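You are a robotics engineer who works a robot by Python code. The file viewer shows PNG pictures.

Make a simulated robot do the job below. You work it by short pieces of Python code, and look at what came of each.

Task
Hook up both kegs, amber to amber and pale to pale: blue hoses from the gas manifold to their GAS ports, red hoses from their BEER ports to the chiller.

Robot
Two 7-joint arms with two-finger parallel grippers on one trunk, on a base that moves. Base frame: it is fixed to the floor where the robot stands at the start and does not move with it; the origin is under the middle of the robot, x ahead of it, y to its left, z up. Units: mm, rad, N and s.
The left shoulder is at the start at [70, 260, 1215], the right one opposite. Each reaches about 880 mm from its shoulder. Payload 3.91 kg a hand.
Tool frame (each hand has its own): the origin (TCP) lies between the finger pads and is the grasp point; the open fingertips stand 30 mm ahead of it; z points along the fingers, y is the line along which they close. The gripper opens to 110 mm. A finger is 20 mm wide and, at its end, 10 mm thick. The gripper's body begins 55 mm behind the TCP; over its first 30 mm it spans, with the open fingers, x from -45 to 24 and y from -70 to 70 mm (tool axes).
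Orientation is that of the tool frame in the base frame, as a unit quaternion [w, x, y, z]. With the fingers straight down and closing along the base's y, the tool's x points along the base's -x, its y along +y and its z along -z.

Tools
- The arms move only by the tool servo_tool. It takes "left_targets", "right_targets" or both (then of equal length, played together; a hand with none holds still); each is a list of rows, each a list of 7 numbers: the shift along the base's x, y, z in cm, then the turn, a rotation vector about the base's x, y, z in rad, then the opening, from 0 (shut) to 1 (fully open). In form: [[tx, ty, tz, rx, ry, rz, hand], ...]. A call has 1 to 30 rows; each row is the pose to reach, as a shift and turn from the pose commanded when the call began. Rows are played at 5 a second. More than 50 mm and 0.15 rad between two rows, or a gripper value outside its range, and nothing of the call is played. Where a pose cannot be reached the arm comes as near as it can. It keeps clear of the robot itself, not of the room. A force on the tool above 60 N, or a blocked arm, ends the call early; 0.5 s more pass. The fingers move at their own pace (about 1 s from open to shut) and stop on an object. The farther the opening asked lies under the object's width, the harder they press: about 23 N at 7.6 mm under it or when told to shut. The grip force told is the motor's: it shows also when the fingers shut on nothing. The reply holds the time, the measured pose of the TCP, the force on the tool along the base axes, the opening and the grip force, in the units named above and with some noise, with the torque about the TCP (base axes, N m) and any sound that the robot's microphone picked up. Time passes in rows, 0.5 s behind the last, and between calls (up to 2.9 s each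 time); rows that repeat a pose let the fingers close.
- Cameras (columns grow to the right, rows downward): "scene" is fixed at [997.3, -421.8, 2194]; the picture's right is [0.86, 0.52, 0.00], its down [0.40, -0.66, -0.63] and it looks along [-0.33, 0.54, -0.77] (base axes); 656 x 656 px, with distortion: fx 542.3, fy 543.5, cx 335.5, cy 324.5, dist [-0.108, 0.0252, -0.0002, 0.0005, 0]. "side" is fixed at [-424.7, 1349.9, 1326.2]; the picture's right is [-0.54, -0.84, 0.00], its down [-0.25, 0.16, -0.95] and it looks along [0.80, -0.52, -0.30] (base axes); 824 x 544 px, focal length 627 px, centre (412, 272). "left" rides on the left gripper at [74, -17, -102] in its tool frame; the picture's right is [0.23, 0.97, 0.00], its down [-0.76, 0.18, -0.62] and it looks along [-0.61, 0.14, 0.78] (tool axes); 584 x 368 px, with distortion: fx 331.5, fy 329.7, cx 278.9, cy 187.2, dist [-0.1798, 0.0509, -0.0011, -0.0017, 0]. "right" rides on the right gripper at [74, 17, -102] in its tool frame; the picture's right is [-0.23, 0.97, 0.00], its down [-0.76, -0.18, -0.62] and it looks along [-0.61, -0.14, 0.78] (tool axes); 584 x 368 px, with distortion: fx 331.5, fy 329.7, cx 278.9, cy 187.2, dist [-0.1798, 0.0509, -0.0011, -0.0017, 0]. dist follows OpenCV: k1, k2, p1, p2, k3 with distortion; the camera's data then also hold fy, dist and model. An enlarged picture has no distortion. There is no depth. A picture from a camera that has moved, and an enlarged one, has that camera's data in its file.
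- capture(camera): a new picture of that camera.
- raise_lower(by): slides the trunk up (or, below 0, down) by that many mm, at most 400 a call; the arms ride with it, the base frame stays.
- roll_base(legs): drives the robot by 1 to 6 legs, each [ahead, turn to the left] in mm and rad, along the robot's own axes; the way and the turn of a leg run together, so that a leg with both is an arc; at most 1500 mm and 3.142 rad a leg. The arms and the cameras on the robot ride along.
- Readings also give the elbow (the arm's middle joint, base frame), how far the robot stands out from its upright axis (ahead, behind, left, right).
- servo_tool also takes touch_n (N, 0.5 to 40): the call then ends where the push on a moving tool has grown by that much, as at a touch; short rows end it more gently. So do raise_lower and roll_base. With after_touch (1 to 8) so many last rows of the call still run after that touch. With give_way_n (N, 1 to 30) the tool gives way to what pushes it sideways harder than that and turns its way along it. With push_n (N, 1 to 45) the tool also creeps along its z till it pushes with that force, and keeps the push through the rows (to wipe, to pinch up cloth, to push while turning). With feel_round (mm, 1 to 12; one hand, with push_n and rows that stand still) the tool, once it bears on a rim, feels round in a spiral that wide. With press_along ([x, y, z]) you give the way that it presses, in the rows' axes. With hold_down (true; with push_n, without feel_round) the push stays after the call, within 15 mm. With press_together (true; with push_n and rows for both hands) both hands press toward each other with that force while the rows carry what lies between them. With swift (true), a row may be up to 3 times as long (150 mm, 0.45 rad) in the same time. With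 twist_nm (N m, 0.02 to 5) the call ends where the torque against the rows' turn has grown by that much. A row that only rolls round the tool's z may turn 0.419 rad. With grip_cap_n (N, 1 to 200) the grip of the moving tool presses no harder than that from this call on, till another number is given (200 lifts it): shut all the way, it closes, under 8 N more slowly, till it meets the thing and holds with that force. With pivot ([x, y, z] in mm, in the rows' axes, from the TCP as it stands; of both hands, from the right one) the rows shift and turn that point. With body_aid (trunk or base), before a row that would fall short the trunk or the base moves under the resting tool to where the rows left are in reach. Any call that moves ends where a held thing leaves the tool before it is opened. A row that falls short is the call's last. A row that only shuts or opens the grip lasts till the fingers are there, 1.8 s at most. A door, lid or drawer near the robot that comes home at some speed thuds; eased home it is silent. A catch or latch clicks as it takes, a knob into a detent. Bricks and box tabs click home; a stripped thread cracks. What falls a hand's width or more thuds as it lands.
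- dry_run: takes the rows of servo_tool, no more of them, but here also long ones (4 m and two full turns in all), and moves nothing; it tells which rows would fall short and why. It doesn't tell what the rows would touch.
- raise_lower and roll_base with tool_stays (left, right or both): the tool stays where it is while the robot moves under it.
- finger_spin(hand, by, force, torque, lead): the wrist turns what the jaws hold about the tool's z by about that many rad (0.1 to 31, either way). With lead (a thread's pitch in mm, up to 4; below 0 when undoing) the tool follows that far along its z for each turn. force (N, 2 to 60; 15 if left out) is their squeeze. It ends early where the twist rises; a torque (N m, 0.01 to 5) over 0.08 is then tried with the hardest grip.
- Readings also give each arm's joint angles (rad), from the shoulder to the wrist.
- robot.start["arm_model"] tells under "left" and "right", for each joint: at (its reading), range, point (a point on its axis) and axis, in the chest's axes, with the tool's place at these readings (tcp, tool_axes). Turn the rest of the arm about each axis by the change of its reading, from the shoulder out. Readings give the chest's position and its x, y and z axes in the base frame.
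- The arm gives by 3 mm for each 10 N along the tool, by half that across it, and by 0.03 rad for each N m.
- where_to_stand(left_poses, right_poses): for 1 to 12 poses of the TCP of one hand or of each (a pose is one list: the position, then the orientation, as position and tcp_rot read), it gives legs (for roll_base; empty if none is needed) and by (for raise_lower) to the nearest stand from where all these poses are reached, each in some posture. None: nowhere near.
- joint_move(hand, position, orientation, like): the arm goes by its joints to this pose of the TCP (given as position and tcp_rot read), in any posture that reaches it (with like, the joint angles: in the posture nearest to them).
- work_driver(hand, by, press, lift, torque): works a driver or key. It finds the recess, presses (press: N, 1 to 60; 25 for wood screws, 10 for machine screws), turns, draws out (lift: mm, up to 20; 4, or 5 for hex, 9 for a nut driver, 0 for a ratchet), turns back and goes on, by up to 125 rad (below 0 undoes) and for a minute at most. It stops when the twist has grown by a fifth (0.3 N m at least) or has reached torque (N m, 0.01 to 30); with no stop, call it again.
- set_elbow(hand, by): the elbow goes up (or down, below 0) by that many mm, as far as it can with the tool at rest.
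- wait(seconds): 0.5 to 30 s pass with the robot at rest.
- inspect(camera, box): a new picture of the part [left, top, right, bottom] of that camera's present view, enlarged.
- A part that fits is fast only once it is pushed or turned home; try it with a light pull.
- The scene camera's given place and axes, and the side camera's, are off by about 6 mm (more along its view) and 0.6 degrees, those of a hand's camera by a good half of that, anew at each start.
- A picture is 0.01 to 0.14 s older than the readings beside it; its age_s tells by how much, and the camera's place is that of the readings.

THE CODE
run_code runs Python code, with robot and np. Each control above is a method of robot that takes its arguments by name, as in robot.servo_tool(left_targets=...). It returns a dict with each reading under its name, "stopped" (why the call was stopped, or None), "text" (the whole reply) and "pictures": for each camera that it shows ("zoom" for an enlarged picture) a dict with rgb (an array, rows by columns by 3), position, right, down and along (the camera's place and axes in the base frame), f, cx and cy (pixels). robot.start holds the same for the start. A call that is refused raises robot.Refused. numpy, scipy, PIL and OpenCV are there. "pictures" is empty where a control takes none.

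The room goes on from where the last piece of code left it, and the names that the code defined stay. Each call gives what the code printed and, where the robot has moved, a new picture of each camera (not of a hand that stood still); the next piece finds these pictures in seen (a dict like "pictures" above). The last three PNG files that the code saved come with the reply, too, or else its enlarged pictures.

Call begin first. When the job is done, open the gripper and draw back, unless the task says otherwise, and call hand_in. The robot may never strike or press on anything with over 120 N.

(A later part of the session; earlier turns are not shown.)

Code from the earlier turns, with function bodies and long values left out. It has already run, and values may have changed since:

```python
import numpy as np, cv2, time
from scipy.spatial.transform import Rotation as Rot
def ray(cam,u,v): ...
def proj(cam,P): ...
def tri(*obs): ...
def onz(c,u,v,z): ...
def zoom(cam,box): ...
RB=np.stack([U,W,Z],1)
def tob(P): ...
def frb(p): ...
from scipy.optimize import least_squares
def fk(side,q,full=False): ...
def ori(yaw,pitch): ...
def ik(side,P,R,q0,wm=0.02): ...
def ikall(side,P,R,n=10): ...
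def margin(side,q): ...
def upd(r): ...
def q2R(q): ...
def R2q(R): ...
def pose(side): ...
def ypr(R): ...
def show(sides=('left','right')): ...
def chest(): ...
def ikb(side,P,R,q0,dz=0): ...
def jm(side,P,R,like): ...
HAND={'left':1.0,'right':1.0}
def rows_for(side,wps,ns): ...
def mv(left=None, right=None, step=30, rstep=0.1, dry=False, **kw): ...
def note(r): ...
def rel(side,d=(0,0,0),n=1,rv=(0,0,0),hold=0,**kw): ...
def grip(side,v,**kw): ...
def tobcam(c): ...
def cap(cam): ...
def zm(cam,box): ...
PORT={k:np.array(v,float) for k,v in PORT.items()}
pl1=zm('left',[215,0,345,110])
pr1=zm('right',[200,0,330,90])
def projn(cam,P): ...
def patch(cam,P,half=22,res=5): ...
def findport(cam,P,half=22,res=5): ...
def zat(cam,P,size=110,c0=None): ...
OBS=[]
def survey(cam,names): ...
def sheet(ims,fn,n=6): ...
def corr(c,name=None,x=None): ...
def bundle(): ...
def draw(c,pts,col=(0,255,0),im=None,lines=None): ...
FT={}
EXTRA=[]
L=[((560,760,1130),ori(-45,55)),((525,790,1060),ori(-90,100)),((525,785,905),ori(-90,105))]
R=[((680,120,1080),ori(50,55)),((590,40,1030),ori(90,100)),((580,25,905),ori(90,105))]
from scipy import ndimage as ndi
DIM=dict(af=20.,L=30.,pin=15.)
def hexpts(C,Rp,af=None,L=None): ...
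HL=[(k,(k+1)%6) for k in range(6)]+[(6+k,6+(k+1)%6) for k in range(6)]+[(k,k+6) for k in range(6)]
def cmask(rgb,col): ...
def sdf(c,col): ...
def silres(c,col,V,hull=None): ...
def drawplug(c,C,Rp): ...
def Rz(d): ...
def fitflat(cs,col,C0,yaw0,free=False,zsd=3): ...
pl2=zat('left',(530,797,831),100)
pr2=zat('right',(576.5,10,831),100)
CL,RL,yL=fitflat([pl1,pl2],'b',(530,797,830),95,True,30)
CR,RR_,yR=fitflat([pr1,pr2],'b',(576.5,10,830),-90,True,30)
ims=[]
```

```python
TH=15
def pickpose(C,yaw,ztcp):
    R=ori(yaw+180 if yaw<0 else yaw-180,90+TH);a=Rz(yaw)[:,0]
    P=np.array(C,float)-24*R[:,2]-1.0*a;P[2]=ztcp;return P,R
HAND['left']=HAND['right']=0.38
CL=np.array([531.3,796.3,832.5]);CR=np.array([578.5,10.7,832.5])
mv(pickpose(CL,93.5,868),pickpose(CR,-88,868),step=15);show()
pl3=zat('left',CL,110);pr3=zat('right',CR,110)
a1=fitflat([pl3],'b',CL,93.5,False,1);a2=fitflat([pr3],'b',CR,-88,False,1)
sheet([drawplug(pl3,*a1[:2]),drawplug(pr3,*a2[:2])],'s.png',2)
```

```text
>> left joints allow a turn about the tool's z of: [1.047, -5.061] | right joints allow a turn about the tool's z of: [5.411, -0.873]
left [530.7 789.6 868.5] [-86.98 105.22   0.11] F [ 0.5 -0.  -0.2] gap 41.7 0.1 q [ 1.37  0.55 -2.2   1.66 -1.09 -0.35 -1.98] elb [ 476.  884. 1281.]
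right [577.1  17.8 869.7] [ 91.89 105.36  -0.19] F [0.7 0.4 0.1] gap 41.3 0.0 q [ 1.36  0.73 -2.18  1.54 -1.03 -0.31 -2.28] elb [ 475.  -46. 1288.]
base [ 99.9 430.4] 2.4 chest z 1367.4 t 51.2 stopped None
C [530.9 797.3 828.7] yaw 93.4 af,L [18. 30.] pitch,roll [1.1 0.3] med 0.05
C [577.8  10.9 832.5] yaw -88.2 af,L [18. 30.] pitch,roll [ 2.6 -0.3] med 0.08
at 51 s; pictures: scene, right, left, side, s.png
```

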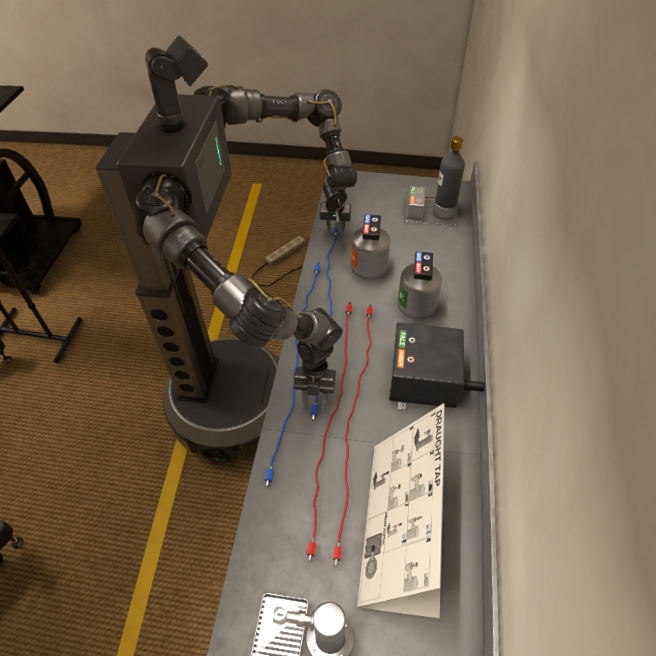

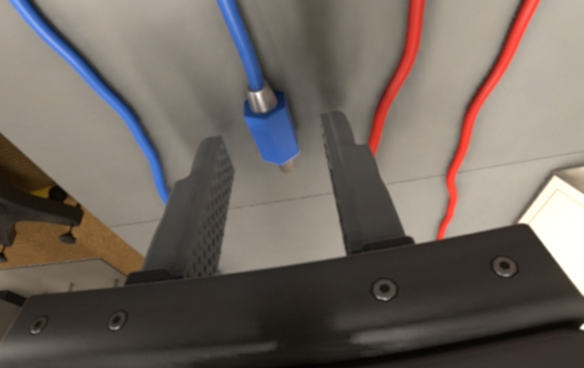

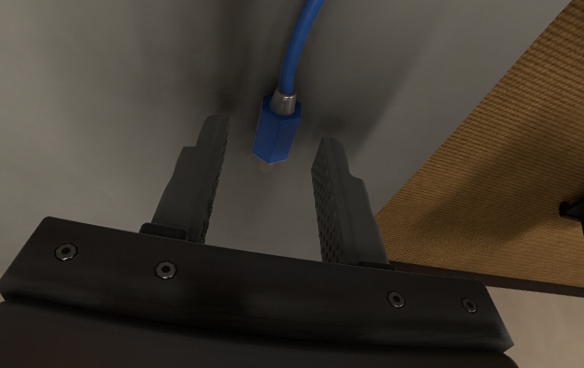

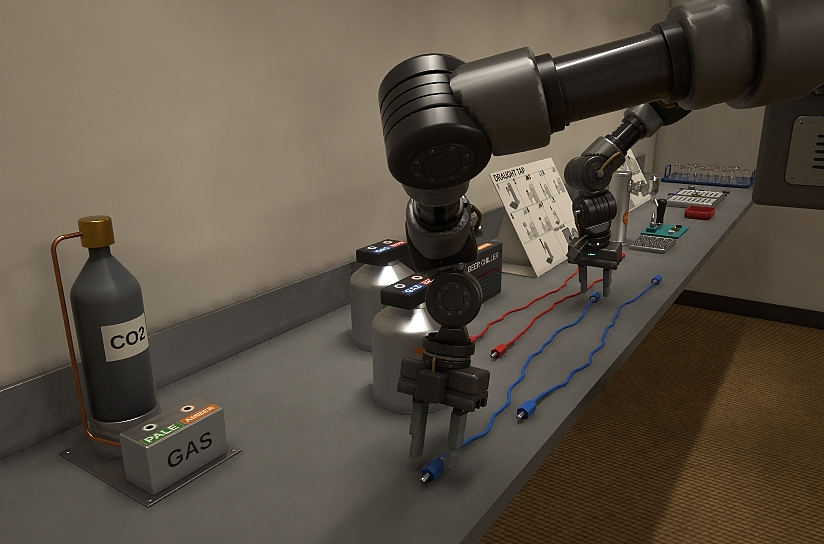

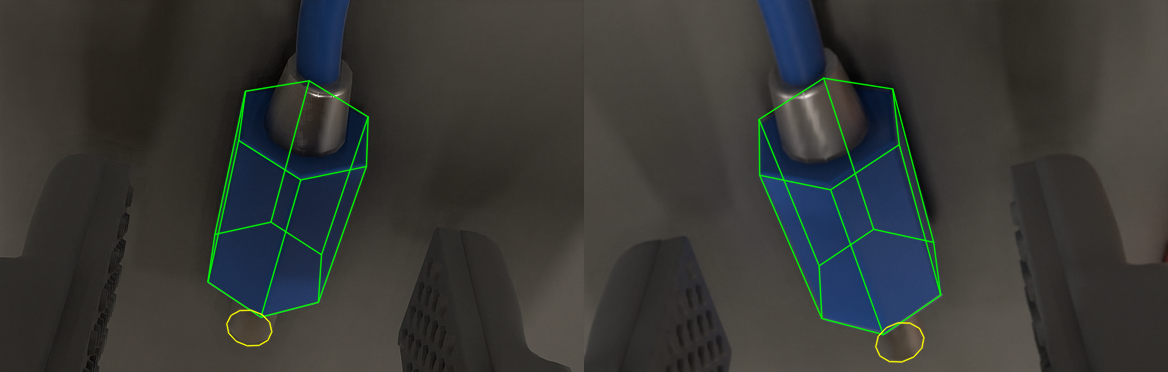

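```python
for s in('left','right'):
    rel(s,(0,0,-22),n=14,touch_n=3);show([s])
```

```text
>> left joints allow a turn about the tool's z of: [1.047, -5.236] | stopped in row 14 (left hand): the force on the tool changed by as much as was asked; the commanded pose now lies on the row's line, as far along as the tool got
left [531.7 788.4 851.7] [-87.13 105.22   0.14] F [0.3 0.1 0.3] gap 41.7 0.1 q [ 1.33  0.53 -2.21  1.61 -1.06 -0.35 -2.01] elb [ 474.  878. 1271.]
base [ 99.9 430.4] 2.4 chest z 1367.4 t 54.4 stopped stopped in row 14 (left hand): the force on the tool changed by as much as was asked; the commanded pose now lies on the row's line, as far along as the tool got
>> right joints allow a turn about the tool's z of: [5.585, -0.873] | stopped in row 14 (right hand): the force on the tool changed by as much as was asked; the commanded pose now lies on the row's line, as far along as the tool got
right [578.7  16.2 851.8] [ 91.89 105.36  -0.19] F [-0.4 -0.4  0.4] gap 41.3 0.1 q [ 1.32  0.71 -2.18  1.49 -0.99 -0.31 -2.3 ] elb [ 479.  -40. 1274.]
base [ 99.9 430.4] 2.4 chest z 1367.4 t 57.7 stopped stopped in row 14 (right hand): the force on the tool changed by as much as was asked; the commanded pose now lies on the row's line, as far along as the tool got
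at 58 s; pictures: scene, right, left, side
```

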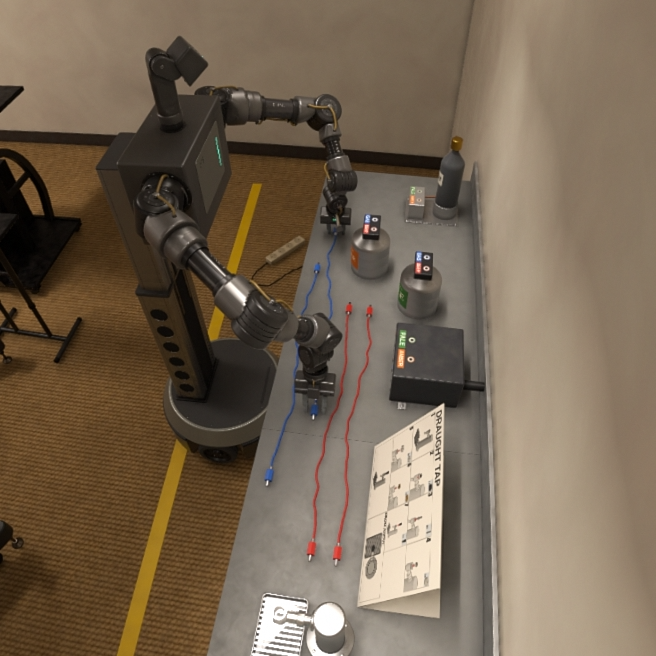

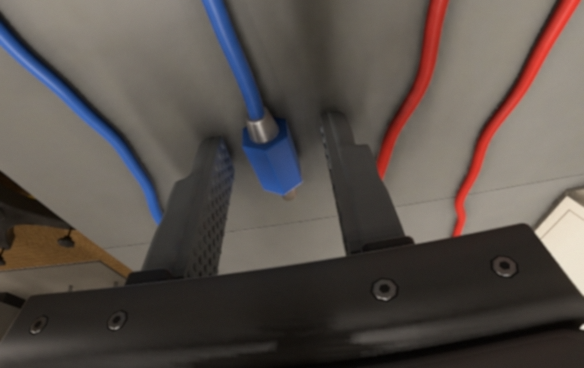

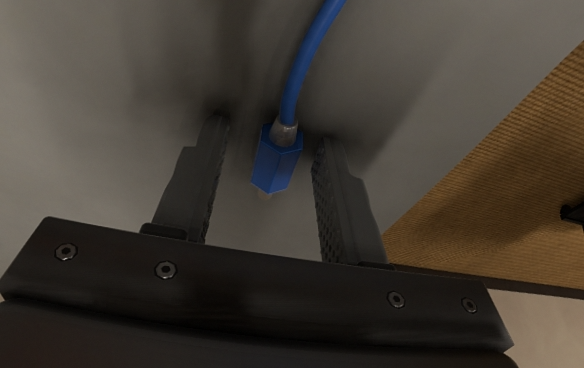

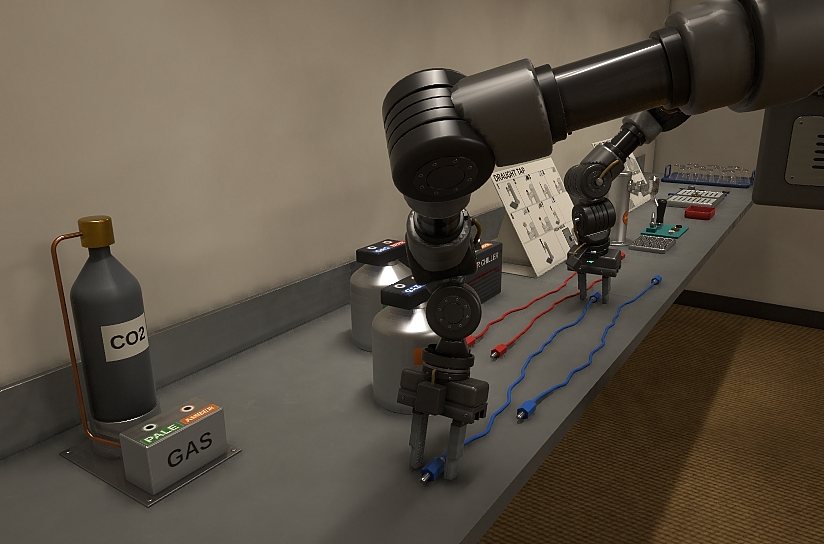

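```python
def both(dl=(0,0,0),dr=(0,0,0),n=1,hold=0,**kw):
    a={}
    for s,d in(('left',dl),('right',dr)):
        d=RB@np.array(d,float)/10
        a[s+'_targets']=[[*map(float,d*i/n),0.,0.,0.,HAND[s]] for i in list(range(1,n+1))+[n]*hold]
    r=upd(robot.servo_tool(**a,**kw));note(r);return r
def note(r):
    keys=('t:','left_','right_','trunk travel','robot x','stands out','chest ','left joints allow','right joints allow')
    ex=[l for l in r['text'].split('\n') if not l.startswith(keys)]
    if ex: print('>>',' | '.join(ex))
both((-.4,0.5,.7),(-.3,0,.7))
HAND['left']=HAND['right']=0.22;both(hold=2)
HAND['left']=HAND['right']=0.0;both(hold=4);show()
both((0,-8,40),(0,8,40),n=4);show()
def fitheld(s,col,c=None,x0=None):
    p,R=pose(s)
    # nominal: centre 22 mm ahead of the TCP, pin along -x and a little +z
    R0_=np.stack([[-np.cos(np.radians(TH)),0,np.sin(np.radians(TH))],[0,1,0],[-np.sin(np.radians(TH)),0,-np.cos(np.radians(TH))]],1)
    c=c or zat(s,p+R@[-5,0,24],100);p,R=c['pose']
    x=np.array([-1,0,22.5,0,0,0.]) if x0 is None else x0.copy()
    def M(x): return p+R@x[:3],R@R0_@Rot.from_rotvec(np.radians(x[3:])).as_matrix()
    for fs in(2,1,.3,.15):
        h=silres(c,col,hexpts(*M(x)))
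        s_=least_squares(lambda x:np.r_[silres(c,col,hexpts(*M(x)),h),x[1]*.2,(x[2]-22.5)*.1,x[3:]*.03],x,loss='cauchy',f_scale=fs);x=s_.x
    print(s,'held',x.round(1),'med',np.median(np.abs(s_.fun)).round(2))
    return x,drawplug(c,*M(x)),(x[:3],R.T@M(x)[1])
hl=fitheld('left','b');hr=fitheld('right','b');sheet([hl[1],hr[1]],'s.png',2)
```

```text
left [532.6 789.2 851.6] [-8.7090e+01  1.0517e+02 -3.0000e-02] F [ 0.9 -0.3  0. ] gap 19.6 22.6 q [ 1.31  0.55 -2.17  1.6  -1.08 -0.37 -2.02] elb [ 471.  881. 1265.]
right [577.   18.3 852.4] [ 91.89 105.36  -0.19] F [-0.2 -0.7  0.1] gap 19.7 23.1 q [ 1.32  0.71 -2.18  1.49 -0.99 -0.32 -2.3 ] elb [ 477.  -41. 1280.]
base [ 99.9 430.4] 2.4 chest z 1369.1 t 62.0 stopped None
left [531.5 780.6 891.6] [-8.7090e+01  1.0517e+02 -3.0000e-02] F [-0.5  0.2  0.2] gap 19.6 23.2 q [ 1.39  0.56 -2.15  1.71 -1.17 -0.35 -1.94] elb [ 474.  887. 1291.]
right [576.4  28.  894.2] [ 91.89 105.36  -0.19] F [0.9 0.1 0.3] gap 19.7 22.9 q [ 1.4   0.74 -2.16  1.61 -1.09 -0.32 -2.23] elb [ 479.  -48. 1303.]
base [ 99.9 430.4] 2.4 chest z 1369.1 t 63.2 stopped None
left held [-4.1 -1.7 21.4 -0.5  3.7  0.3] med 0.13
right held [-4.7  0.2 23.8 -2.   4.7 -4. ] med 0.26
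at 63 s; pictures: scene, right, left, side, s.png
```

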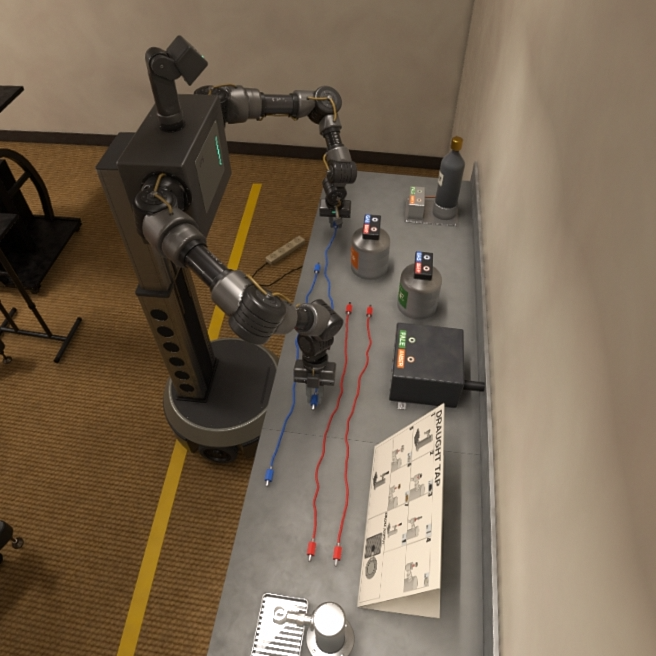

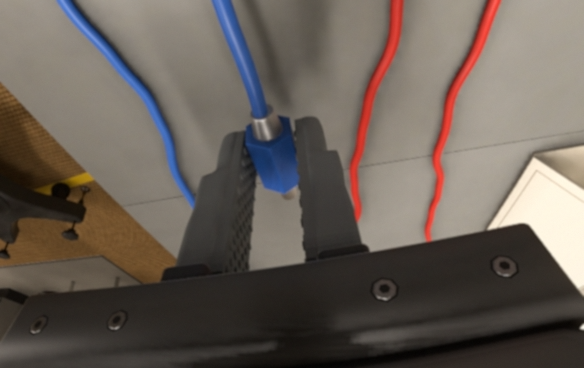

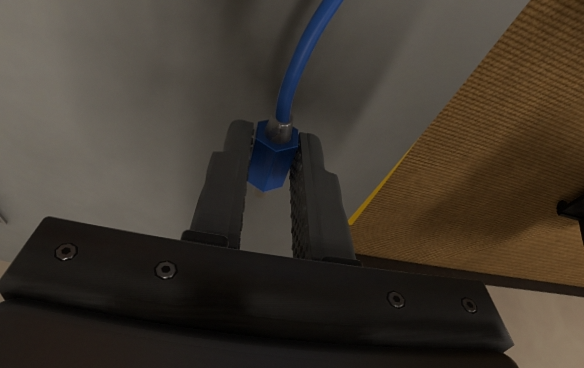

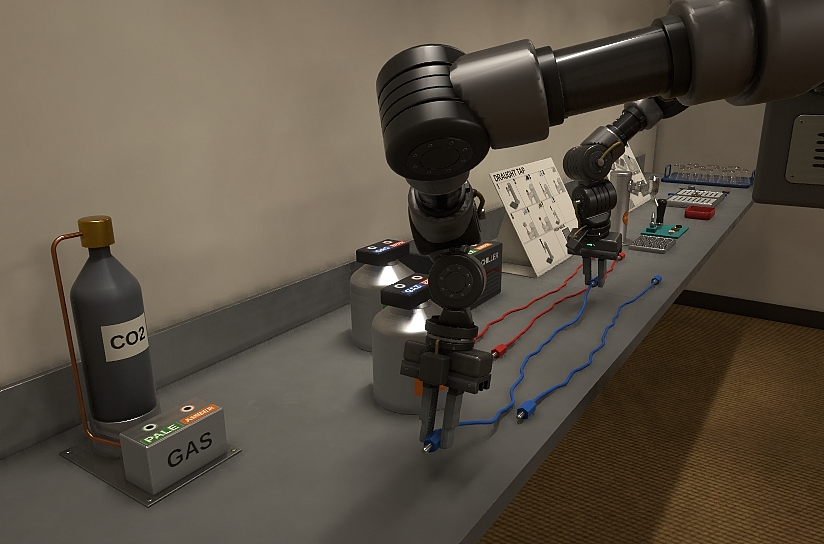

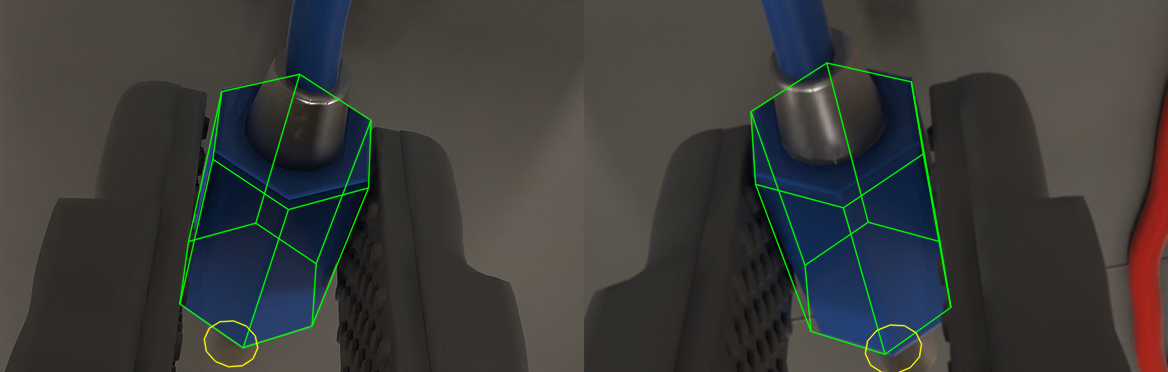

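```python
L=[((530,790,1050),ori(-87,100)),((550,830,1230),ori(-60,60))]
R=[((560,90,1050),ori(90,100)),((560,200,1230),ori(60,60))]
print(mv(L,R,dry=True))
mv(L,R,step=20,rstep=0.07);show()
```

```text
every row is in reach
left [ 548.5  832.5 1228.8] [-6.011e+01  6.006e+01  5.000e-02] F [ 0.2  0.5 -0.3] gap 19.6 23.0 q [ 2.07  1.28 -1.85  2.04 -1.17  0.36 -1.78] elb [ 269. 1055. 1425.]
right [ 559.5  197.5 1229.6] [59.92 59.86 -0.06] F [ 0.2 -0.4 -0.7] gap 19.7 22.9 q [ 2.01  1.04 -1.78  2.31 -1.03  0.12 -1.23] elb [ 389. -132. 1456.]
base [ 99.9 430.4] 2.4 chest z 1369.0 t 68.8 stopped None
at 69 s; pictures: scene, right, left, side
```

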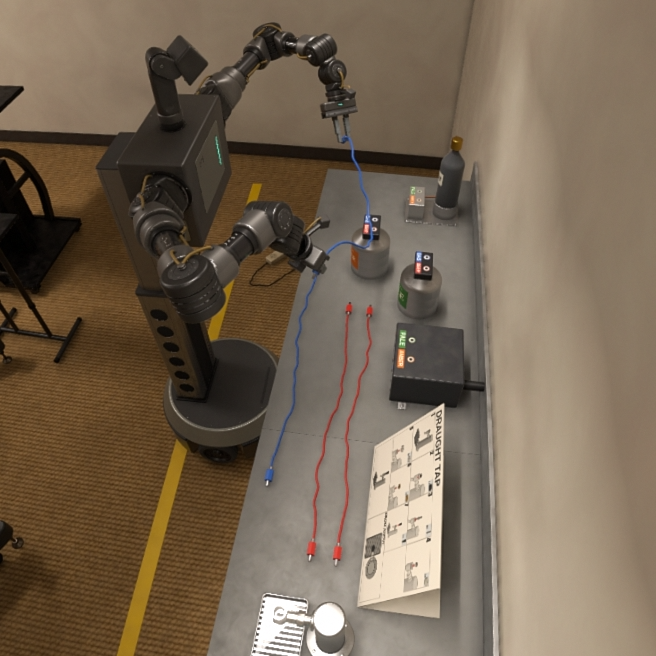

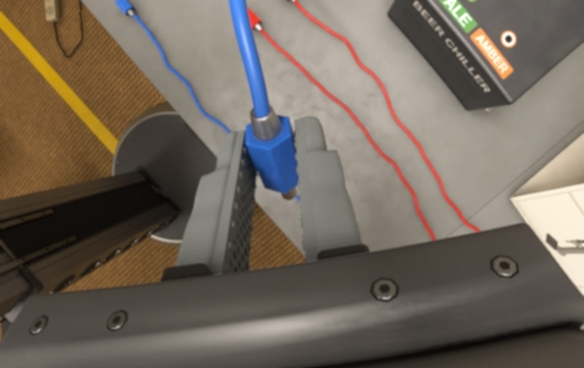

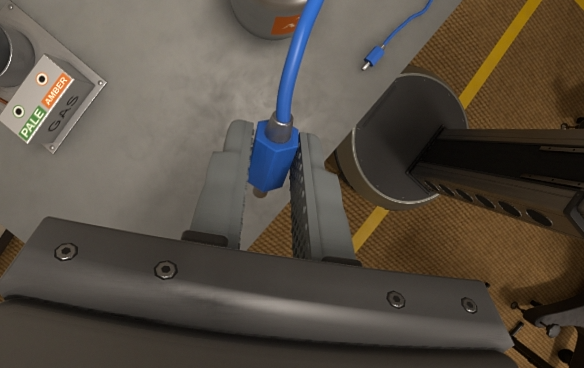

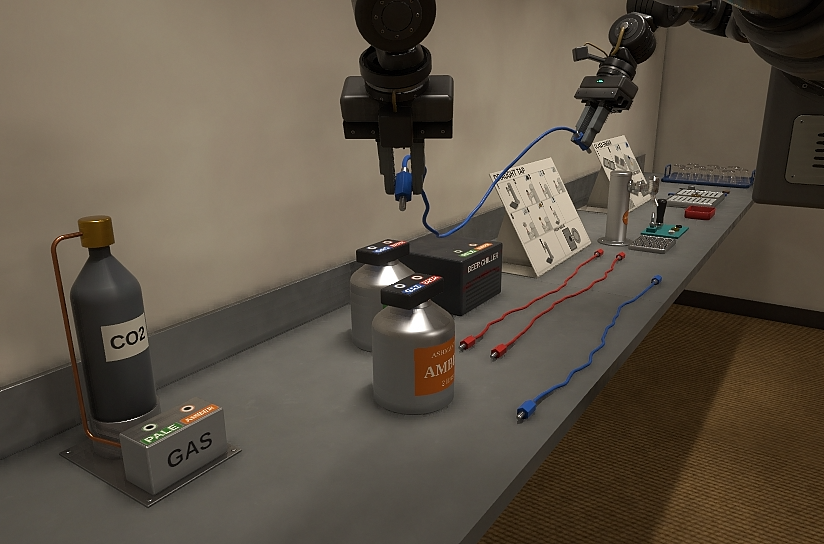

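```python
L=[((620,920,1250),ori(-35,35)),((760,1000,1230),ori(-10,18))]
R=[((630,300,1250),ori(40,35)),((790,400,1230),ori(25,18))]
print(mv(L,R,dry=True))
mv(L,R,step=15,rstep=0.06);show()
```

```text
every row is in reach
left [ 761.7  999.9 1230.2] [-10.07  18.01  -0.04] F [ 0.2 -0.4  0. ] gap 19.6 22.8 q [ 1.62  1.27 -1.88  1.49 -0.05  0.   -1.54] elb [ 285. 1051. 1372.]
right [ 790.7  402.5 1229. ] [25.1  18.13  0.24] F [0.4 0.8 0.5] gap 19.7 23.4 q [ 1.57  0.48 -1.78  1.79 -0.24 -0.87 -1.25] elb [ 532.   42. 1367.]
base [ 99.9 430.4] 2.4 chest z 1376.3 t 75.0 stopped None
at 75 s; pictures: scene, right, left, side
```

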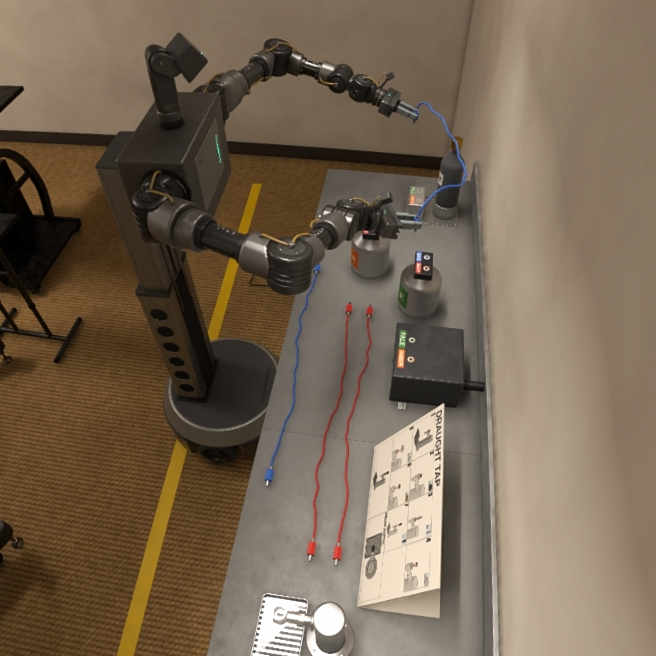

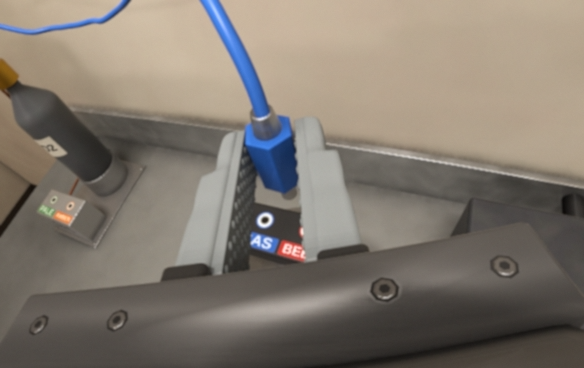

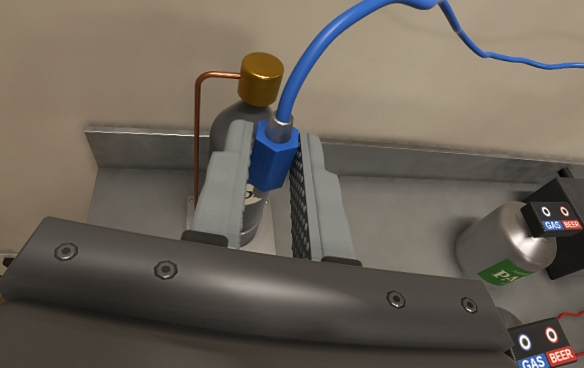

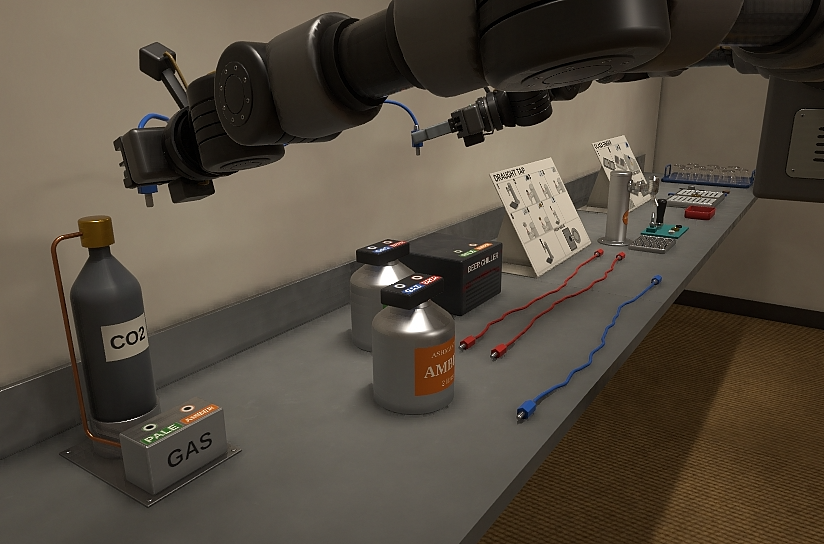

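```python
DIM.update(af=17.4,L=30.,pin=15.)
def R0h():
    t=np.radians(TH);return np.stack([[-np.cos(t),0,np.sin(t)],[0,1,0],[-np.sin(t),0,-np.cos(t)]],1)
def heldM(s,x,ps=None):
    p,R=ps or pose(s);return p+R@x[:3],R@R0h()@Rot.from_rotvec(np.radians(x[3:6])).as_matrix()
x0=np.array([-1.5,0,22,0,0,0.])
VW={};ims=[]
for s in HAND:
    C_,R_=heldM(s,x0)
    for cam,sz in((s,100),('side',90),('scene',60)):
        c=zat(cam,C_+R_[:,0]*5,sz);c['hp']=pose(s);VW[s,cam]=c
        im=drawplug(c,C_,R_);h,w=im.shape[:2];im=im[:,(w-h)//2:(w-h)//2+h];ims.append(cv2.resize(im,(500,500),interpolation=cv2.INTER_AREA))
sheet(ims,'s.png',3)
```

```text
at 75 s; pictures: s.png
```

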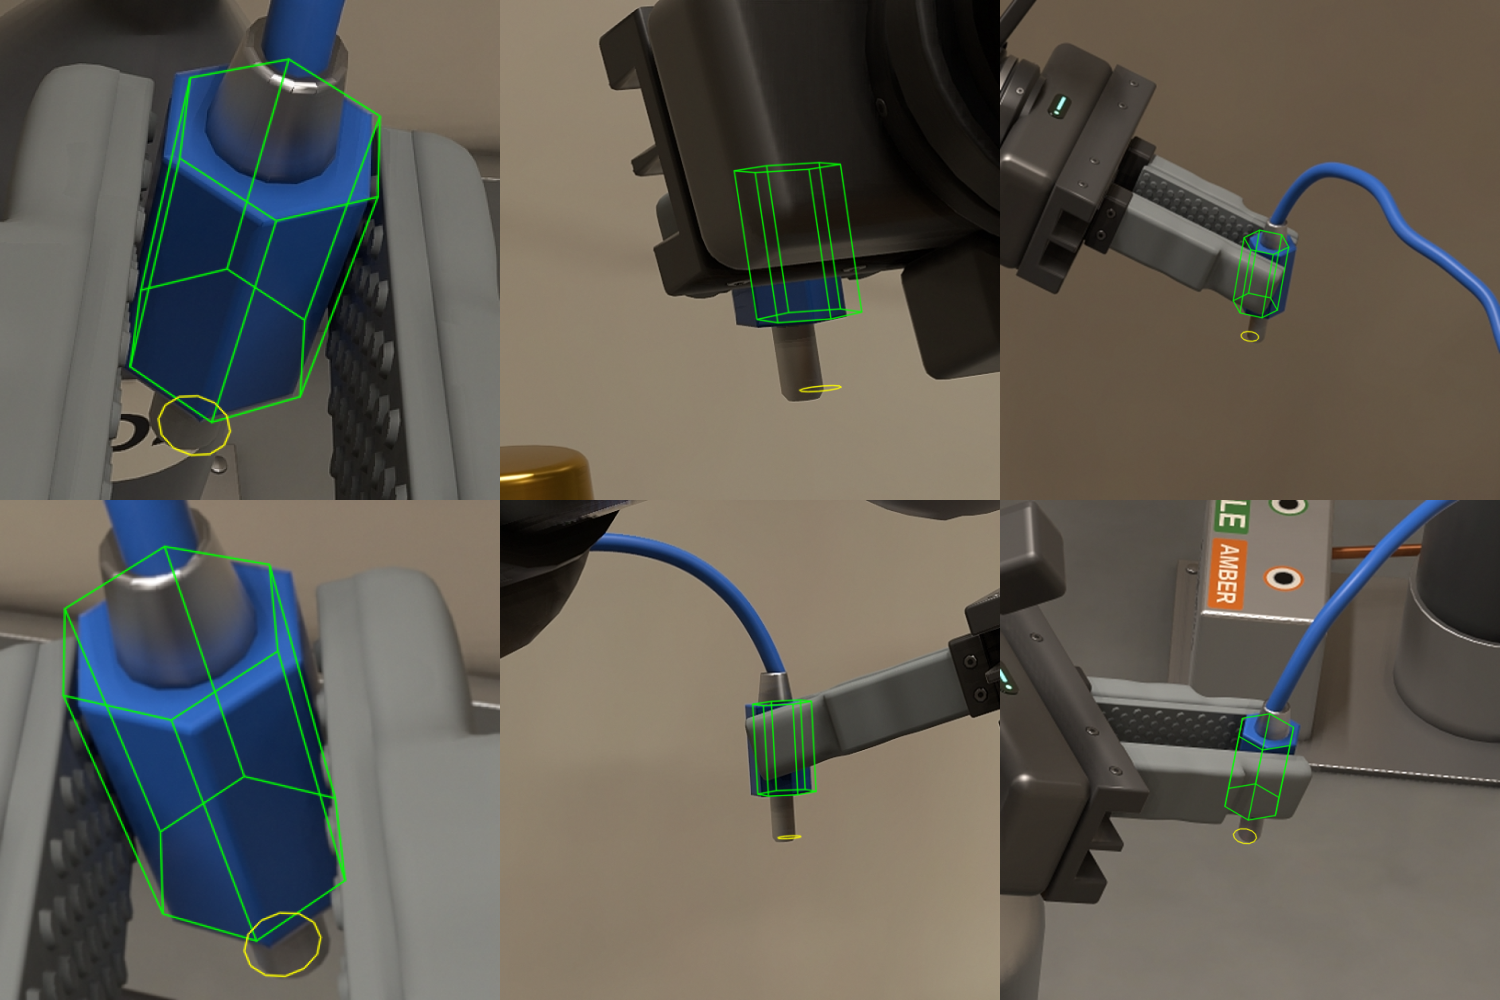

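```python
DIM.update(af=17.6,L=30.,pin=16.5)
upd(robot.raise_lower(by=-100))
def inh(h,along=1.5):  # plug centre in the tool frame from its depth under the TCP at the pick
    t=np.radians(TH);v=h*np.array([np.sin(t),0,np.cos(t)])+along*np.array([-np.cos(t),0,np.sin(t)])+np.array([-np.cos(t),0,np.sin(t)])*22*np.tan(t)
    return np.r_[v,0,0,0]
HELD={'left':inh(21.5),'right':inh(22.3)};print(HELD)
def over(s,port,h,yaw):
    R=ori(yaw,TH);C=PORT[port]+np.array([0,0,h+DIM['pin']+DIM['L']/2]);return C-R@HELD[s][:3],R
L=[((770,1005,1020),ori(-5,15)),over('left','mp',12,-5)]
R=[((810,450,1130),ori(20,15)),over('right','pg',45,20)]
print(mv(L,R,dry=True))
mv(L,R,step=15,rstep=0.06);show()
```

```text
{'left': array([-1.57829826,  0.        , 22.68134162,  0.        ,  0.        ,
        0.        ]), 'right': array([-1.37124303,  0.        , 23.45408228,  0.        ,  0.        ,
        0.        ])}
every row is in reach
left [ 812.9 1008.5  943. ] [-5.   14.98 -0.03] F [ 0.2 -0.2  0.4] gap 19.6 23.2 q [ 1.13  0.9  -1.88  0.9   0.44  0.06 -1.42] elb [ 373.  983. 1155.]
right [ 842.5  485.8 1102.8] [20.08 15.19 -0.09] F [ 0.1  0.4 -0.4] gap 19.7 22.6 q [ 1.5   0.19 -1.8   1.41 -0.14 -0.88 -1.28] elb [ 555.  149. 1238.]
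base [ 99.9 430.4] 2.4 chest z 1273.4 t 80.7 stopped None
at 81 s; pictures: scene, right, left, side
```

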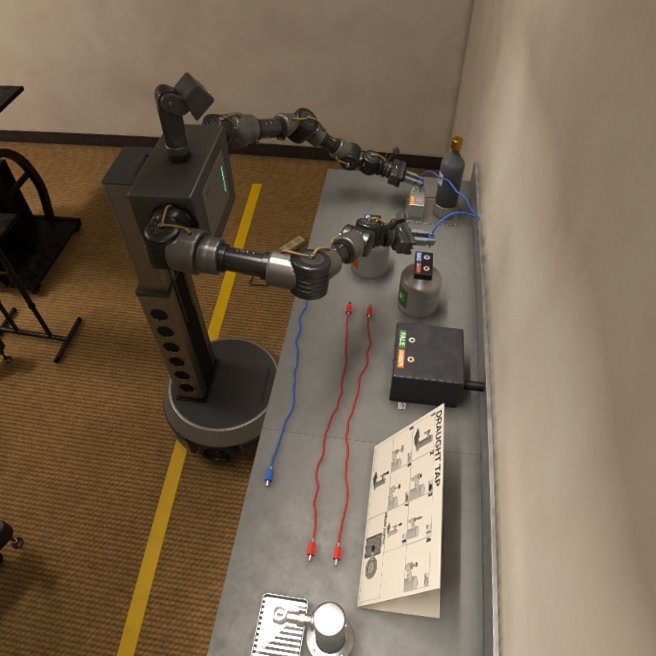

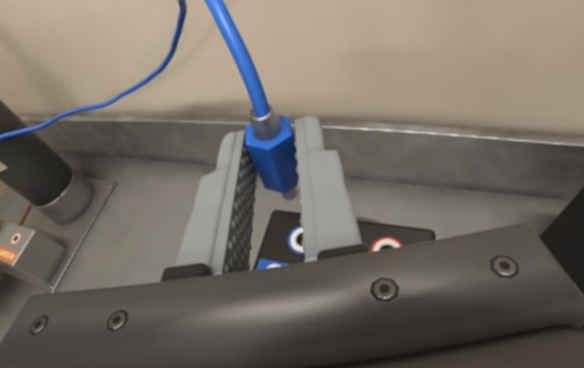

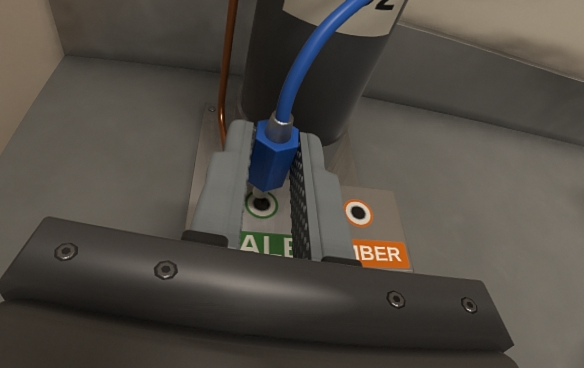

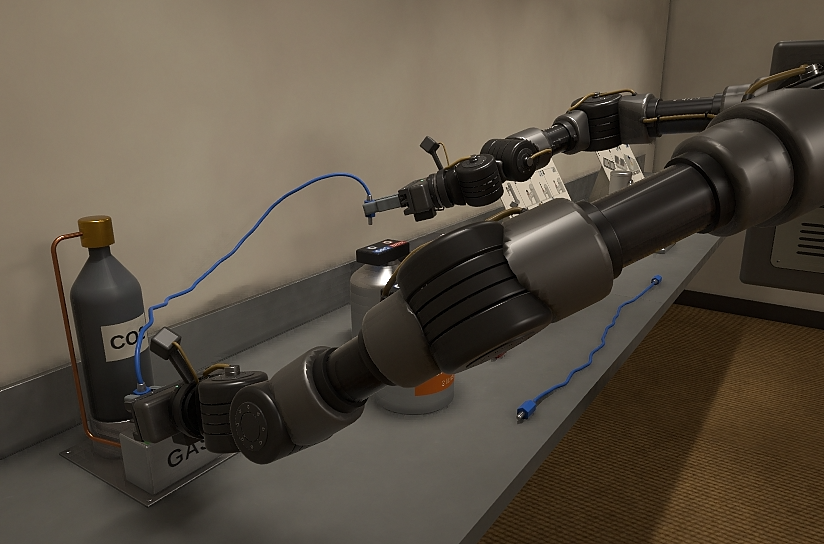

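```python
def ring(P,r,n=24): 
    a=np.linspace(0,2*np.pi,n+1)[:-1];return np.array(P)+np.stack([r*np.cos(a),r*np.sin(a),0*a],1),[(k,(k+1)%n) for k in range(n)]
def sq(im,n=560):
    h,w=im.shape[:2];return cv2.resize(im[:,(w-h)//2:(w-h)//2+h],(n,n),interpolation=cv2.INTER_CUBIC)
def check(s,port,cams=('scene',),fn='s.png'):
    C_,R_=heldM(s,HELD[s]);tip=C_+R_[:,0]*(DIM['L']/2+DIM['pin']);print('tip-port',(tip-PORT[port]).round(1));ims=[]
    for cam,sz in [(s,62)]+[(c,62 if c in HAND else (91 if c=='side' else 50)) for c in cams]:
        c=zat(cam,(tip+PORT[port])/2+[0,0,4],sz)
        if c is None: continue
        im=drawplug(c,C_,R_);pts,ln=ring(PORT[port],7.7);im=draw(corr(c),pts,(255,0,255),im,ln)
        if cam==s: ims.append(sq(c['rgb']));check.c=c
        ims.append(sq(im))
    sheet(ims,fn,len(ims))
check('left','mp')
```

```text
tip-port [-0.8  0.  11. ]
at 81 s; pictures: s.png
```

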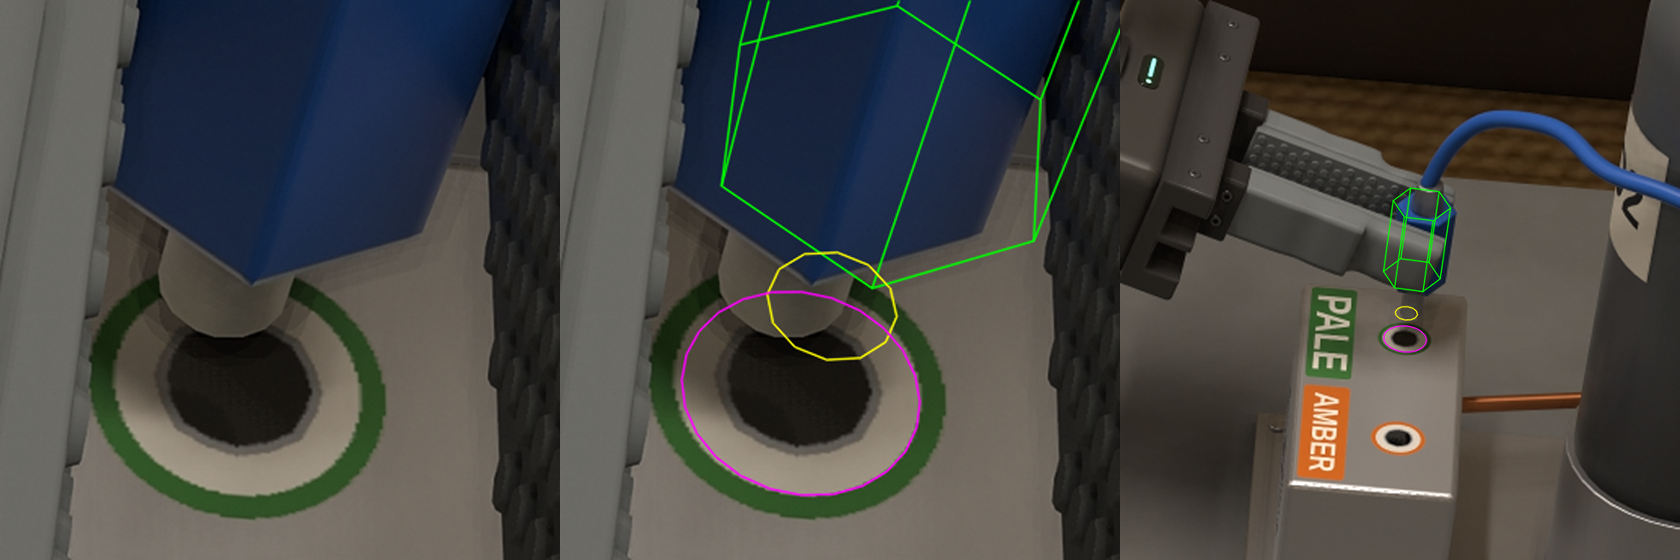

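```python
print(check.c['position'],check.c['pose'][0])
for i in range(4):
    upd(robot.wait(seconds=0.5));p,R=pose('left');c=cap('left');print(p.round(1),ypr(R),c['position'].round(1),(R.T@(c['position']-p)).round(1),(R.T@c['along']).round(4))
check('left','mp')
```

```text
[ 735.92619876 1034.03717534 1041.5       ] [ 812.90548489 1008.5062234   943.        ]
[ 812.9 1008.6  943. ] [-5.   14.98 -0.03] [ 736.  1034.1 1041.4] [  74.7  -18.8 -101.7] [-0.6071  0.1407  0.782 ]
[ 813.  1008.7  942.9] [-5.   14.98 -0.03] [ 736.  1034.2 1041.4] [  74.7  -18.8 -101.7] [-0.6072  0.1407  0.782 ]
[ 812.9 1008.6  942.9] [-5.   14.98 -0.03] [ 736.  1034.1 1041.4] [  74.7  -18.8 -101.7] [-0.6073  0.1408  0.782 ]
[ 813.  1008.6  942.9] [-5.   14.98 -0.03] [ 736.  1034.1 1041.4] [  74.7  -18.8 -101.8] [-0.6073  0.1408  0.782 ]
tip-port [-0.7  0.1 10.9]
at 83 s; pictures: scene, side, s.png
```

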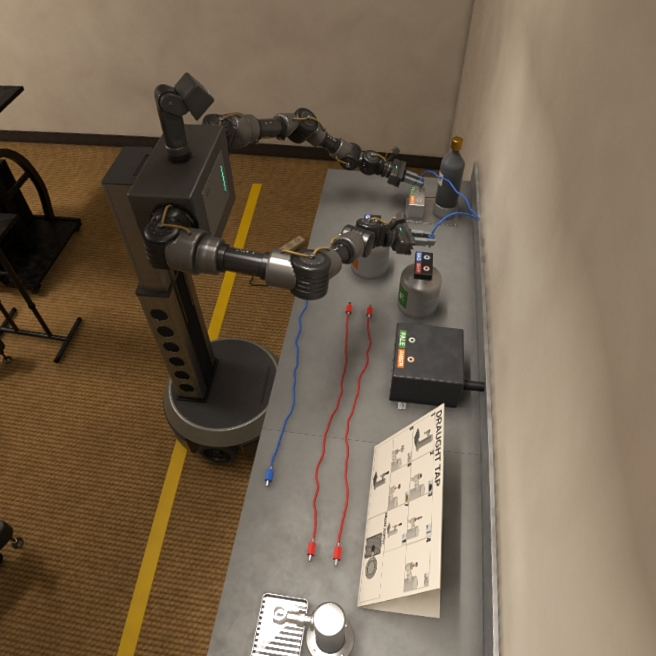

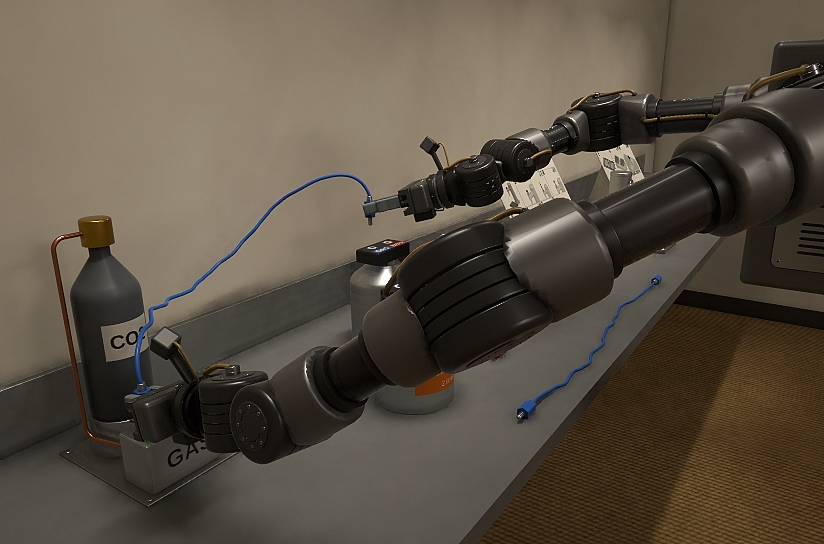

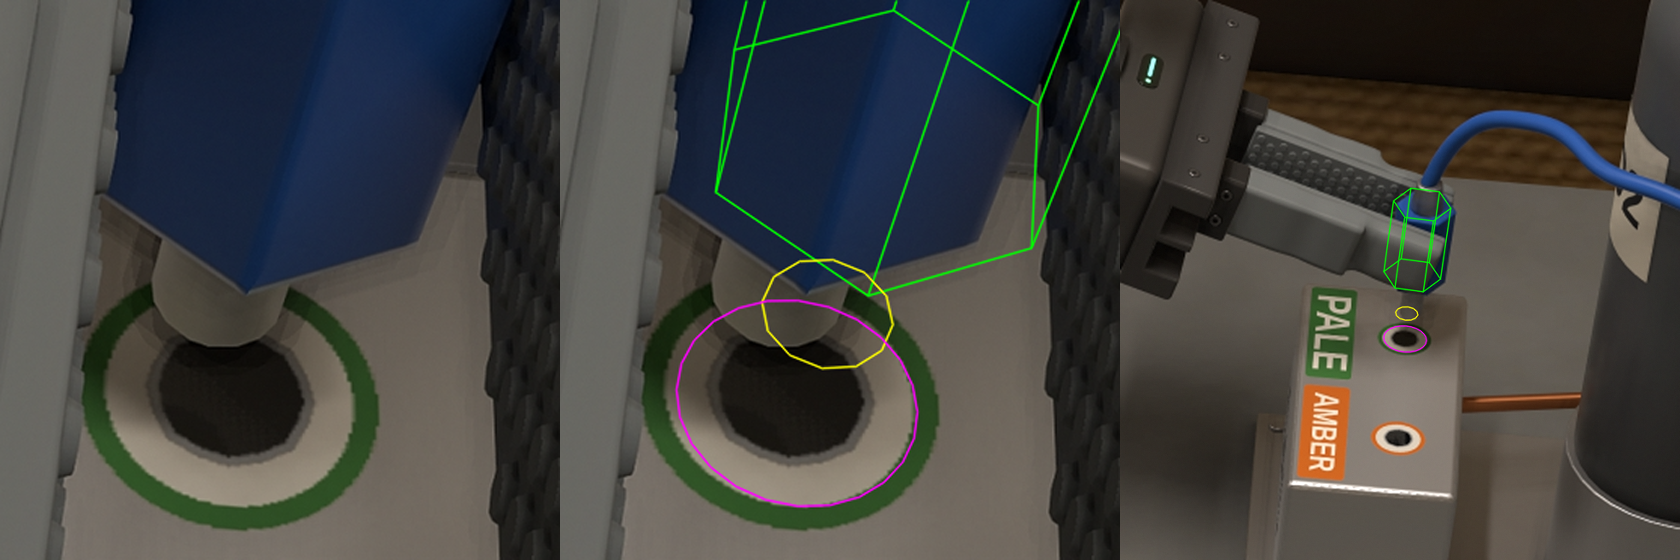

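```python
MOUNT={}
for s in HAND:
    cs=[o[2] for o in OBS if o[0]==s][::2]+([pl1,pl2,pl3,VW['left','left'],check.c] if s=='left' else [pr1,pr2,pr3,VW['right','right']])
    ts=np.array([c['pose'][1].T@(c['position']-c['pose'][0]) for c in cs])
    Rs=Rot.from_matrix([c['pose'][1].T@np.stack([c['right'],c['down'],c['along']],1) for c in cs])
    print(s,ts.mean(0).round(2),ts.std(0).round(2),np.degrees((Rs*Rs.mean().inv()).magnitude()).round(2));print(ts.round(1).tolist())
    MOUNT[s]=(ts.mean(0),Rs.mean().as_matrix())
def cpose(s,c=None):
    c=c or cap(s);t,Rm=MOUNT[s];R=Rot.from_matrix(np.stack([c['right'],c['down'],c['along']],1)@Rm.T).as_matrix();return c['position']-R@t,R
for s in HAND: print(cpose(s)[0].round(1),pose(s)[0].round(1))
```

```text
left [  74.2   -17.09 -102.17] [0.73 0.85 1.02] [0.12 0.13 0.15 0.06 0.14 0.1  0.1  0.1  0.13 0.12 0.11 0.08 0.05]
[[73.5, -18.5, -102.4], [74.5, -16.6, -100.5], [72.9, -17.7, -100.2], [74.5, -16.8, -103.2], [73.0, -17.7, -104.2], [74.9, -16.2, -102.3], [74.9, -16.2, -102.3], [74.9, -16.2, -102.3], [73.5, -16.3, -103.1], [73.7, -17.4, -102.3], [74.5, -17.3, -101.3], [75.1, -16.5, -102.2], [74.7, -18.8, -101.8]]
right [  73.35   17.55 -101.81] [0.7  0.69 0.89] [0.16 0.14 0.05 0.18 0.14 0.05 0.02 0.22 0.06 0.06]
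[[73.8, 17.3, -102.3], [73.7, 17.2, -100.8], [72.9, 17.3, -100.8], [72.5, 18.6, -101.1], [74.6, 19.1, -100.9], [74.1, 17.0, -102.6], [73.8, 17.0, -102.9], [72.4, 17.1, -103.2], [72.9, 17.4, -101.2], [72.9, 17.5, -102.4]]
[ 813.7 1010.3  943.3] [ 813.  1008.6  942.9]
[ 842.5  484.4 1101.7] [ 842.3  485.7 1101.6]
at 83 s; pictures: none, as the robot has not moved
```

```python
MOUNT['left']=(np.array([74.,-17.2,-102.]),MOUNT['left'][1]);MOUNT['right']=(np.array([74.,17.2,-102.]),MOUNT['right'][1])
EXTRA=[]
for (s,sg),pts in {('left',-1):[(329,99),(332,260)],('left',1):[(274,93),(205,230)],('right',-1):[(243,103),(316,235)],('right',1):[(261,91),(261,253)]}.items():
    c,g=FT[s,sg];p,R=cpose(s,c)
    for x,uv in zip((9.7,-9.7),pts): EXTRA.append((s,p+R@[x,sg*(g+1.5),29.5],{k:v for k,v in c.items() if k!='rgb'},np.array(uv,float),0.4))
bundle()
rpose=pose
def pose(s): return cpose(s)
def fitheld(s,col,c=None,free=False):
    C_,R_=heldM(s,HELD[s]);c=c or zat(s,C_,100);ps=cpose(s,c);x0=HELD[s].copy();x=x0.copy()
    t=np.radians(TH);n=np.array([np.sin(t),0,np.cos(t)])
    for fs in(2,1,.3,.15):
        h=silres(c,col,hexpts(*heldM(s,x,ps)))
        s_=least_squares(lambda x:np.r_[silres(c,col,hexpts(*heldM(s,x,ps)),h),[(x[:3]-x0[:3])@n*.1]*9,x[3:]*(.03 if free else .3)],x,loss='cauchy',f_scale=fs);x=s_.x
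    print(s,'held',x.round(1),'depth',round(x[:3]@n,1),'med',np.median(np.abs(s_.fun)).round(2))
    return x,drawplug(c,*heldM(s,x,ps))
hl=fitheld('left','b');hr=fitheld('right','b');sheet([hl[1],hr[1]],'s2.png',2)
check('left','mp')
```

```text
left [ 3.4 -2.5 -6.8] [-0.05 -0.24  0.4 ] [0.4 0.4 0.4]
right [ 3.1 -2.7  4.2] [ 0.16 -0.37 -0.  ] [0.5 0.4 0.4]
scene [-2.4 -3.2 -9. ] [ 0.11 -0.06  0.06] [2.7 3.  3.4]
side [ 0.8 -1.  -4. ] [ 0.14 -0.56  0.11] [1.8 1.8 1.4]
mp [ 834.9 1005.6  894.3] [0.4 0.3 0.7]
ma [834.9 947.2 894.3] [0.4 0.3 0.7]
ag [ 681.   654.2 1020. ] [0.4 0.4 0.5]
ab [ 682.3  604.3 1020. ] [0.4 0.4 0.5]
pg [ 860.7  492.1 1019.9] [0.4 0.3 0.5]
pb [ 860.9  442.3 1019.9] [0.4 0.3 0.5]
cp [834.2 209.3 951.5] [0.5 0.4 0.7]
ca [834.1 139.2 951.5] [0.5 0.4 0.7]
rms 0.8882660016012298 3.400929498446066
left held [-1.5 -0.2 22.2  0.3 -0.3 -0.5] depth 21.1 med 0.13
right held [-1.6 -0.4 23.1  1.3  0.  -2. ] depth 21.9 med 0.26
tip-port [ 0.1  2.7 10.3]
at 83 s; pictures: s2.png, s.png
```

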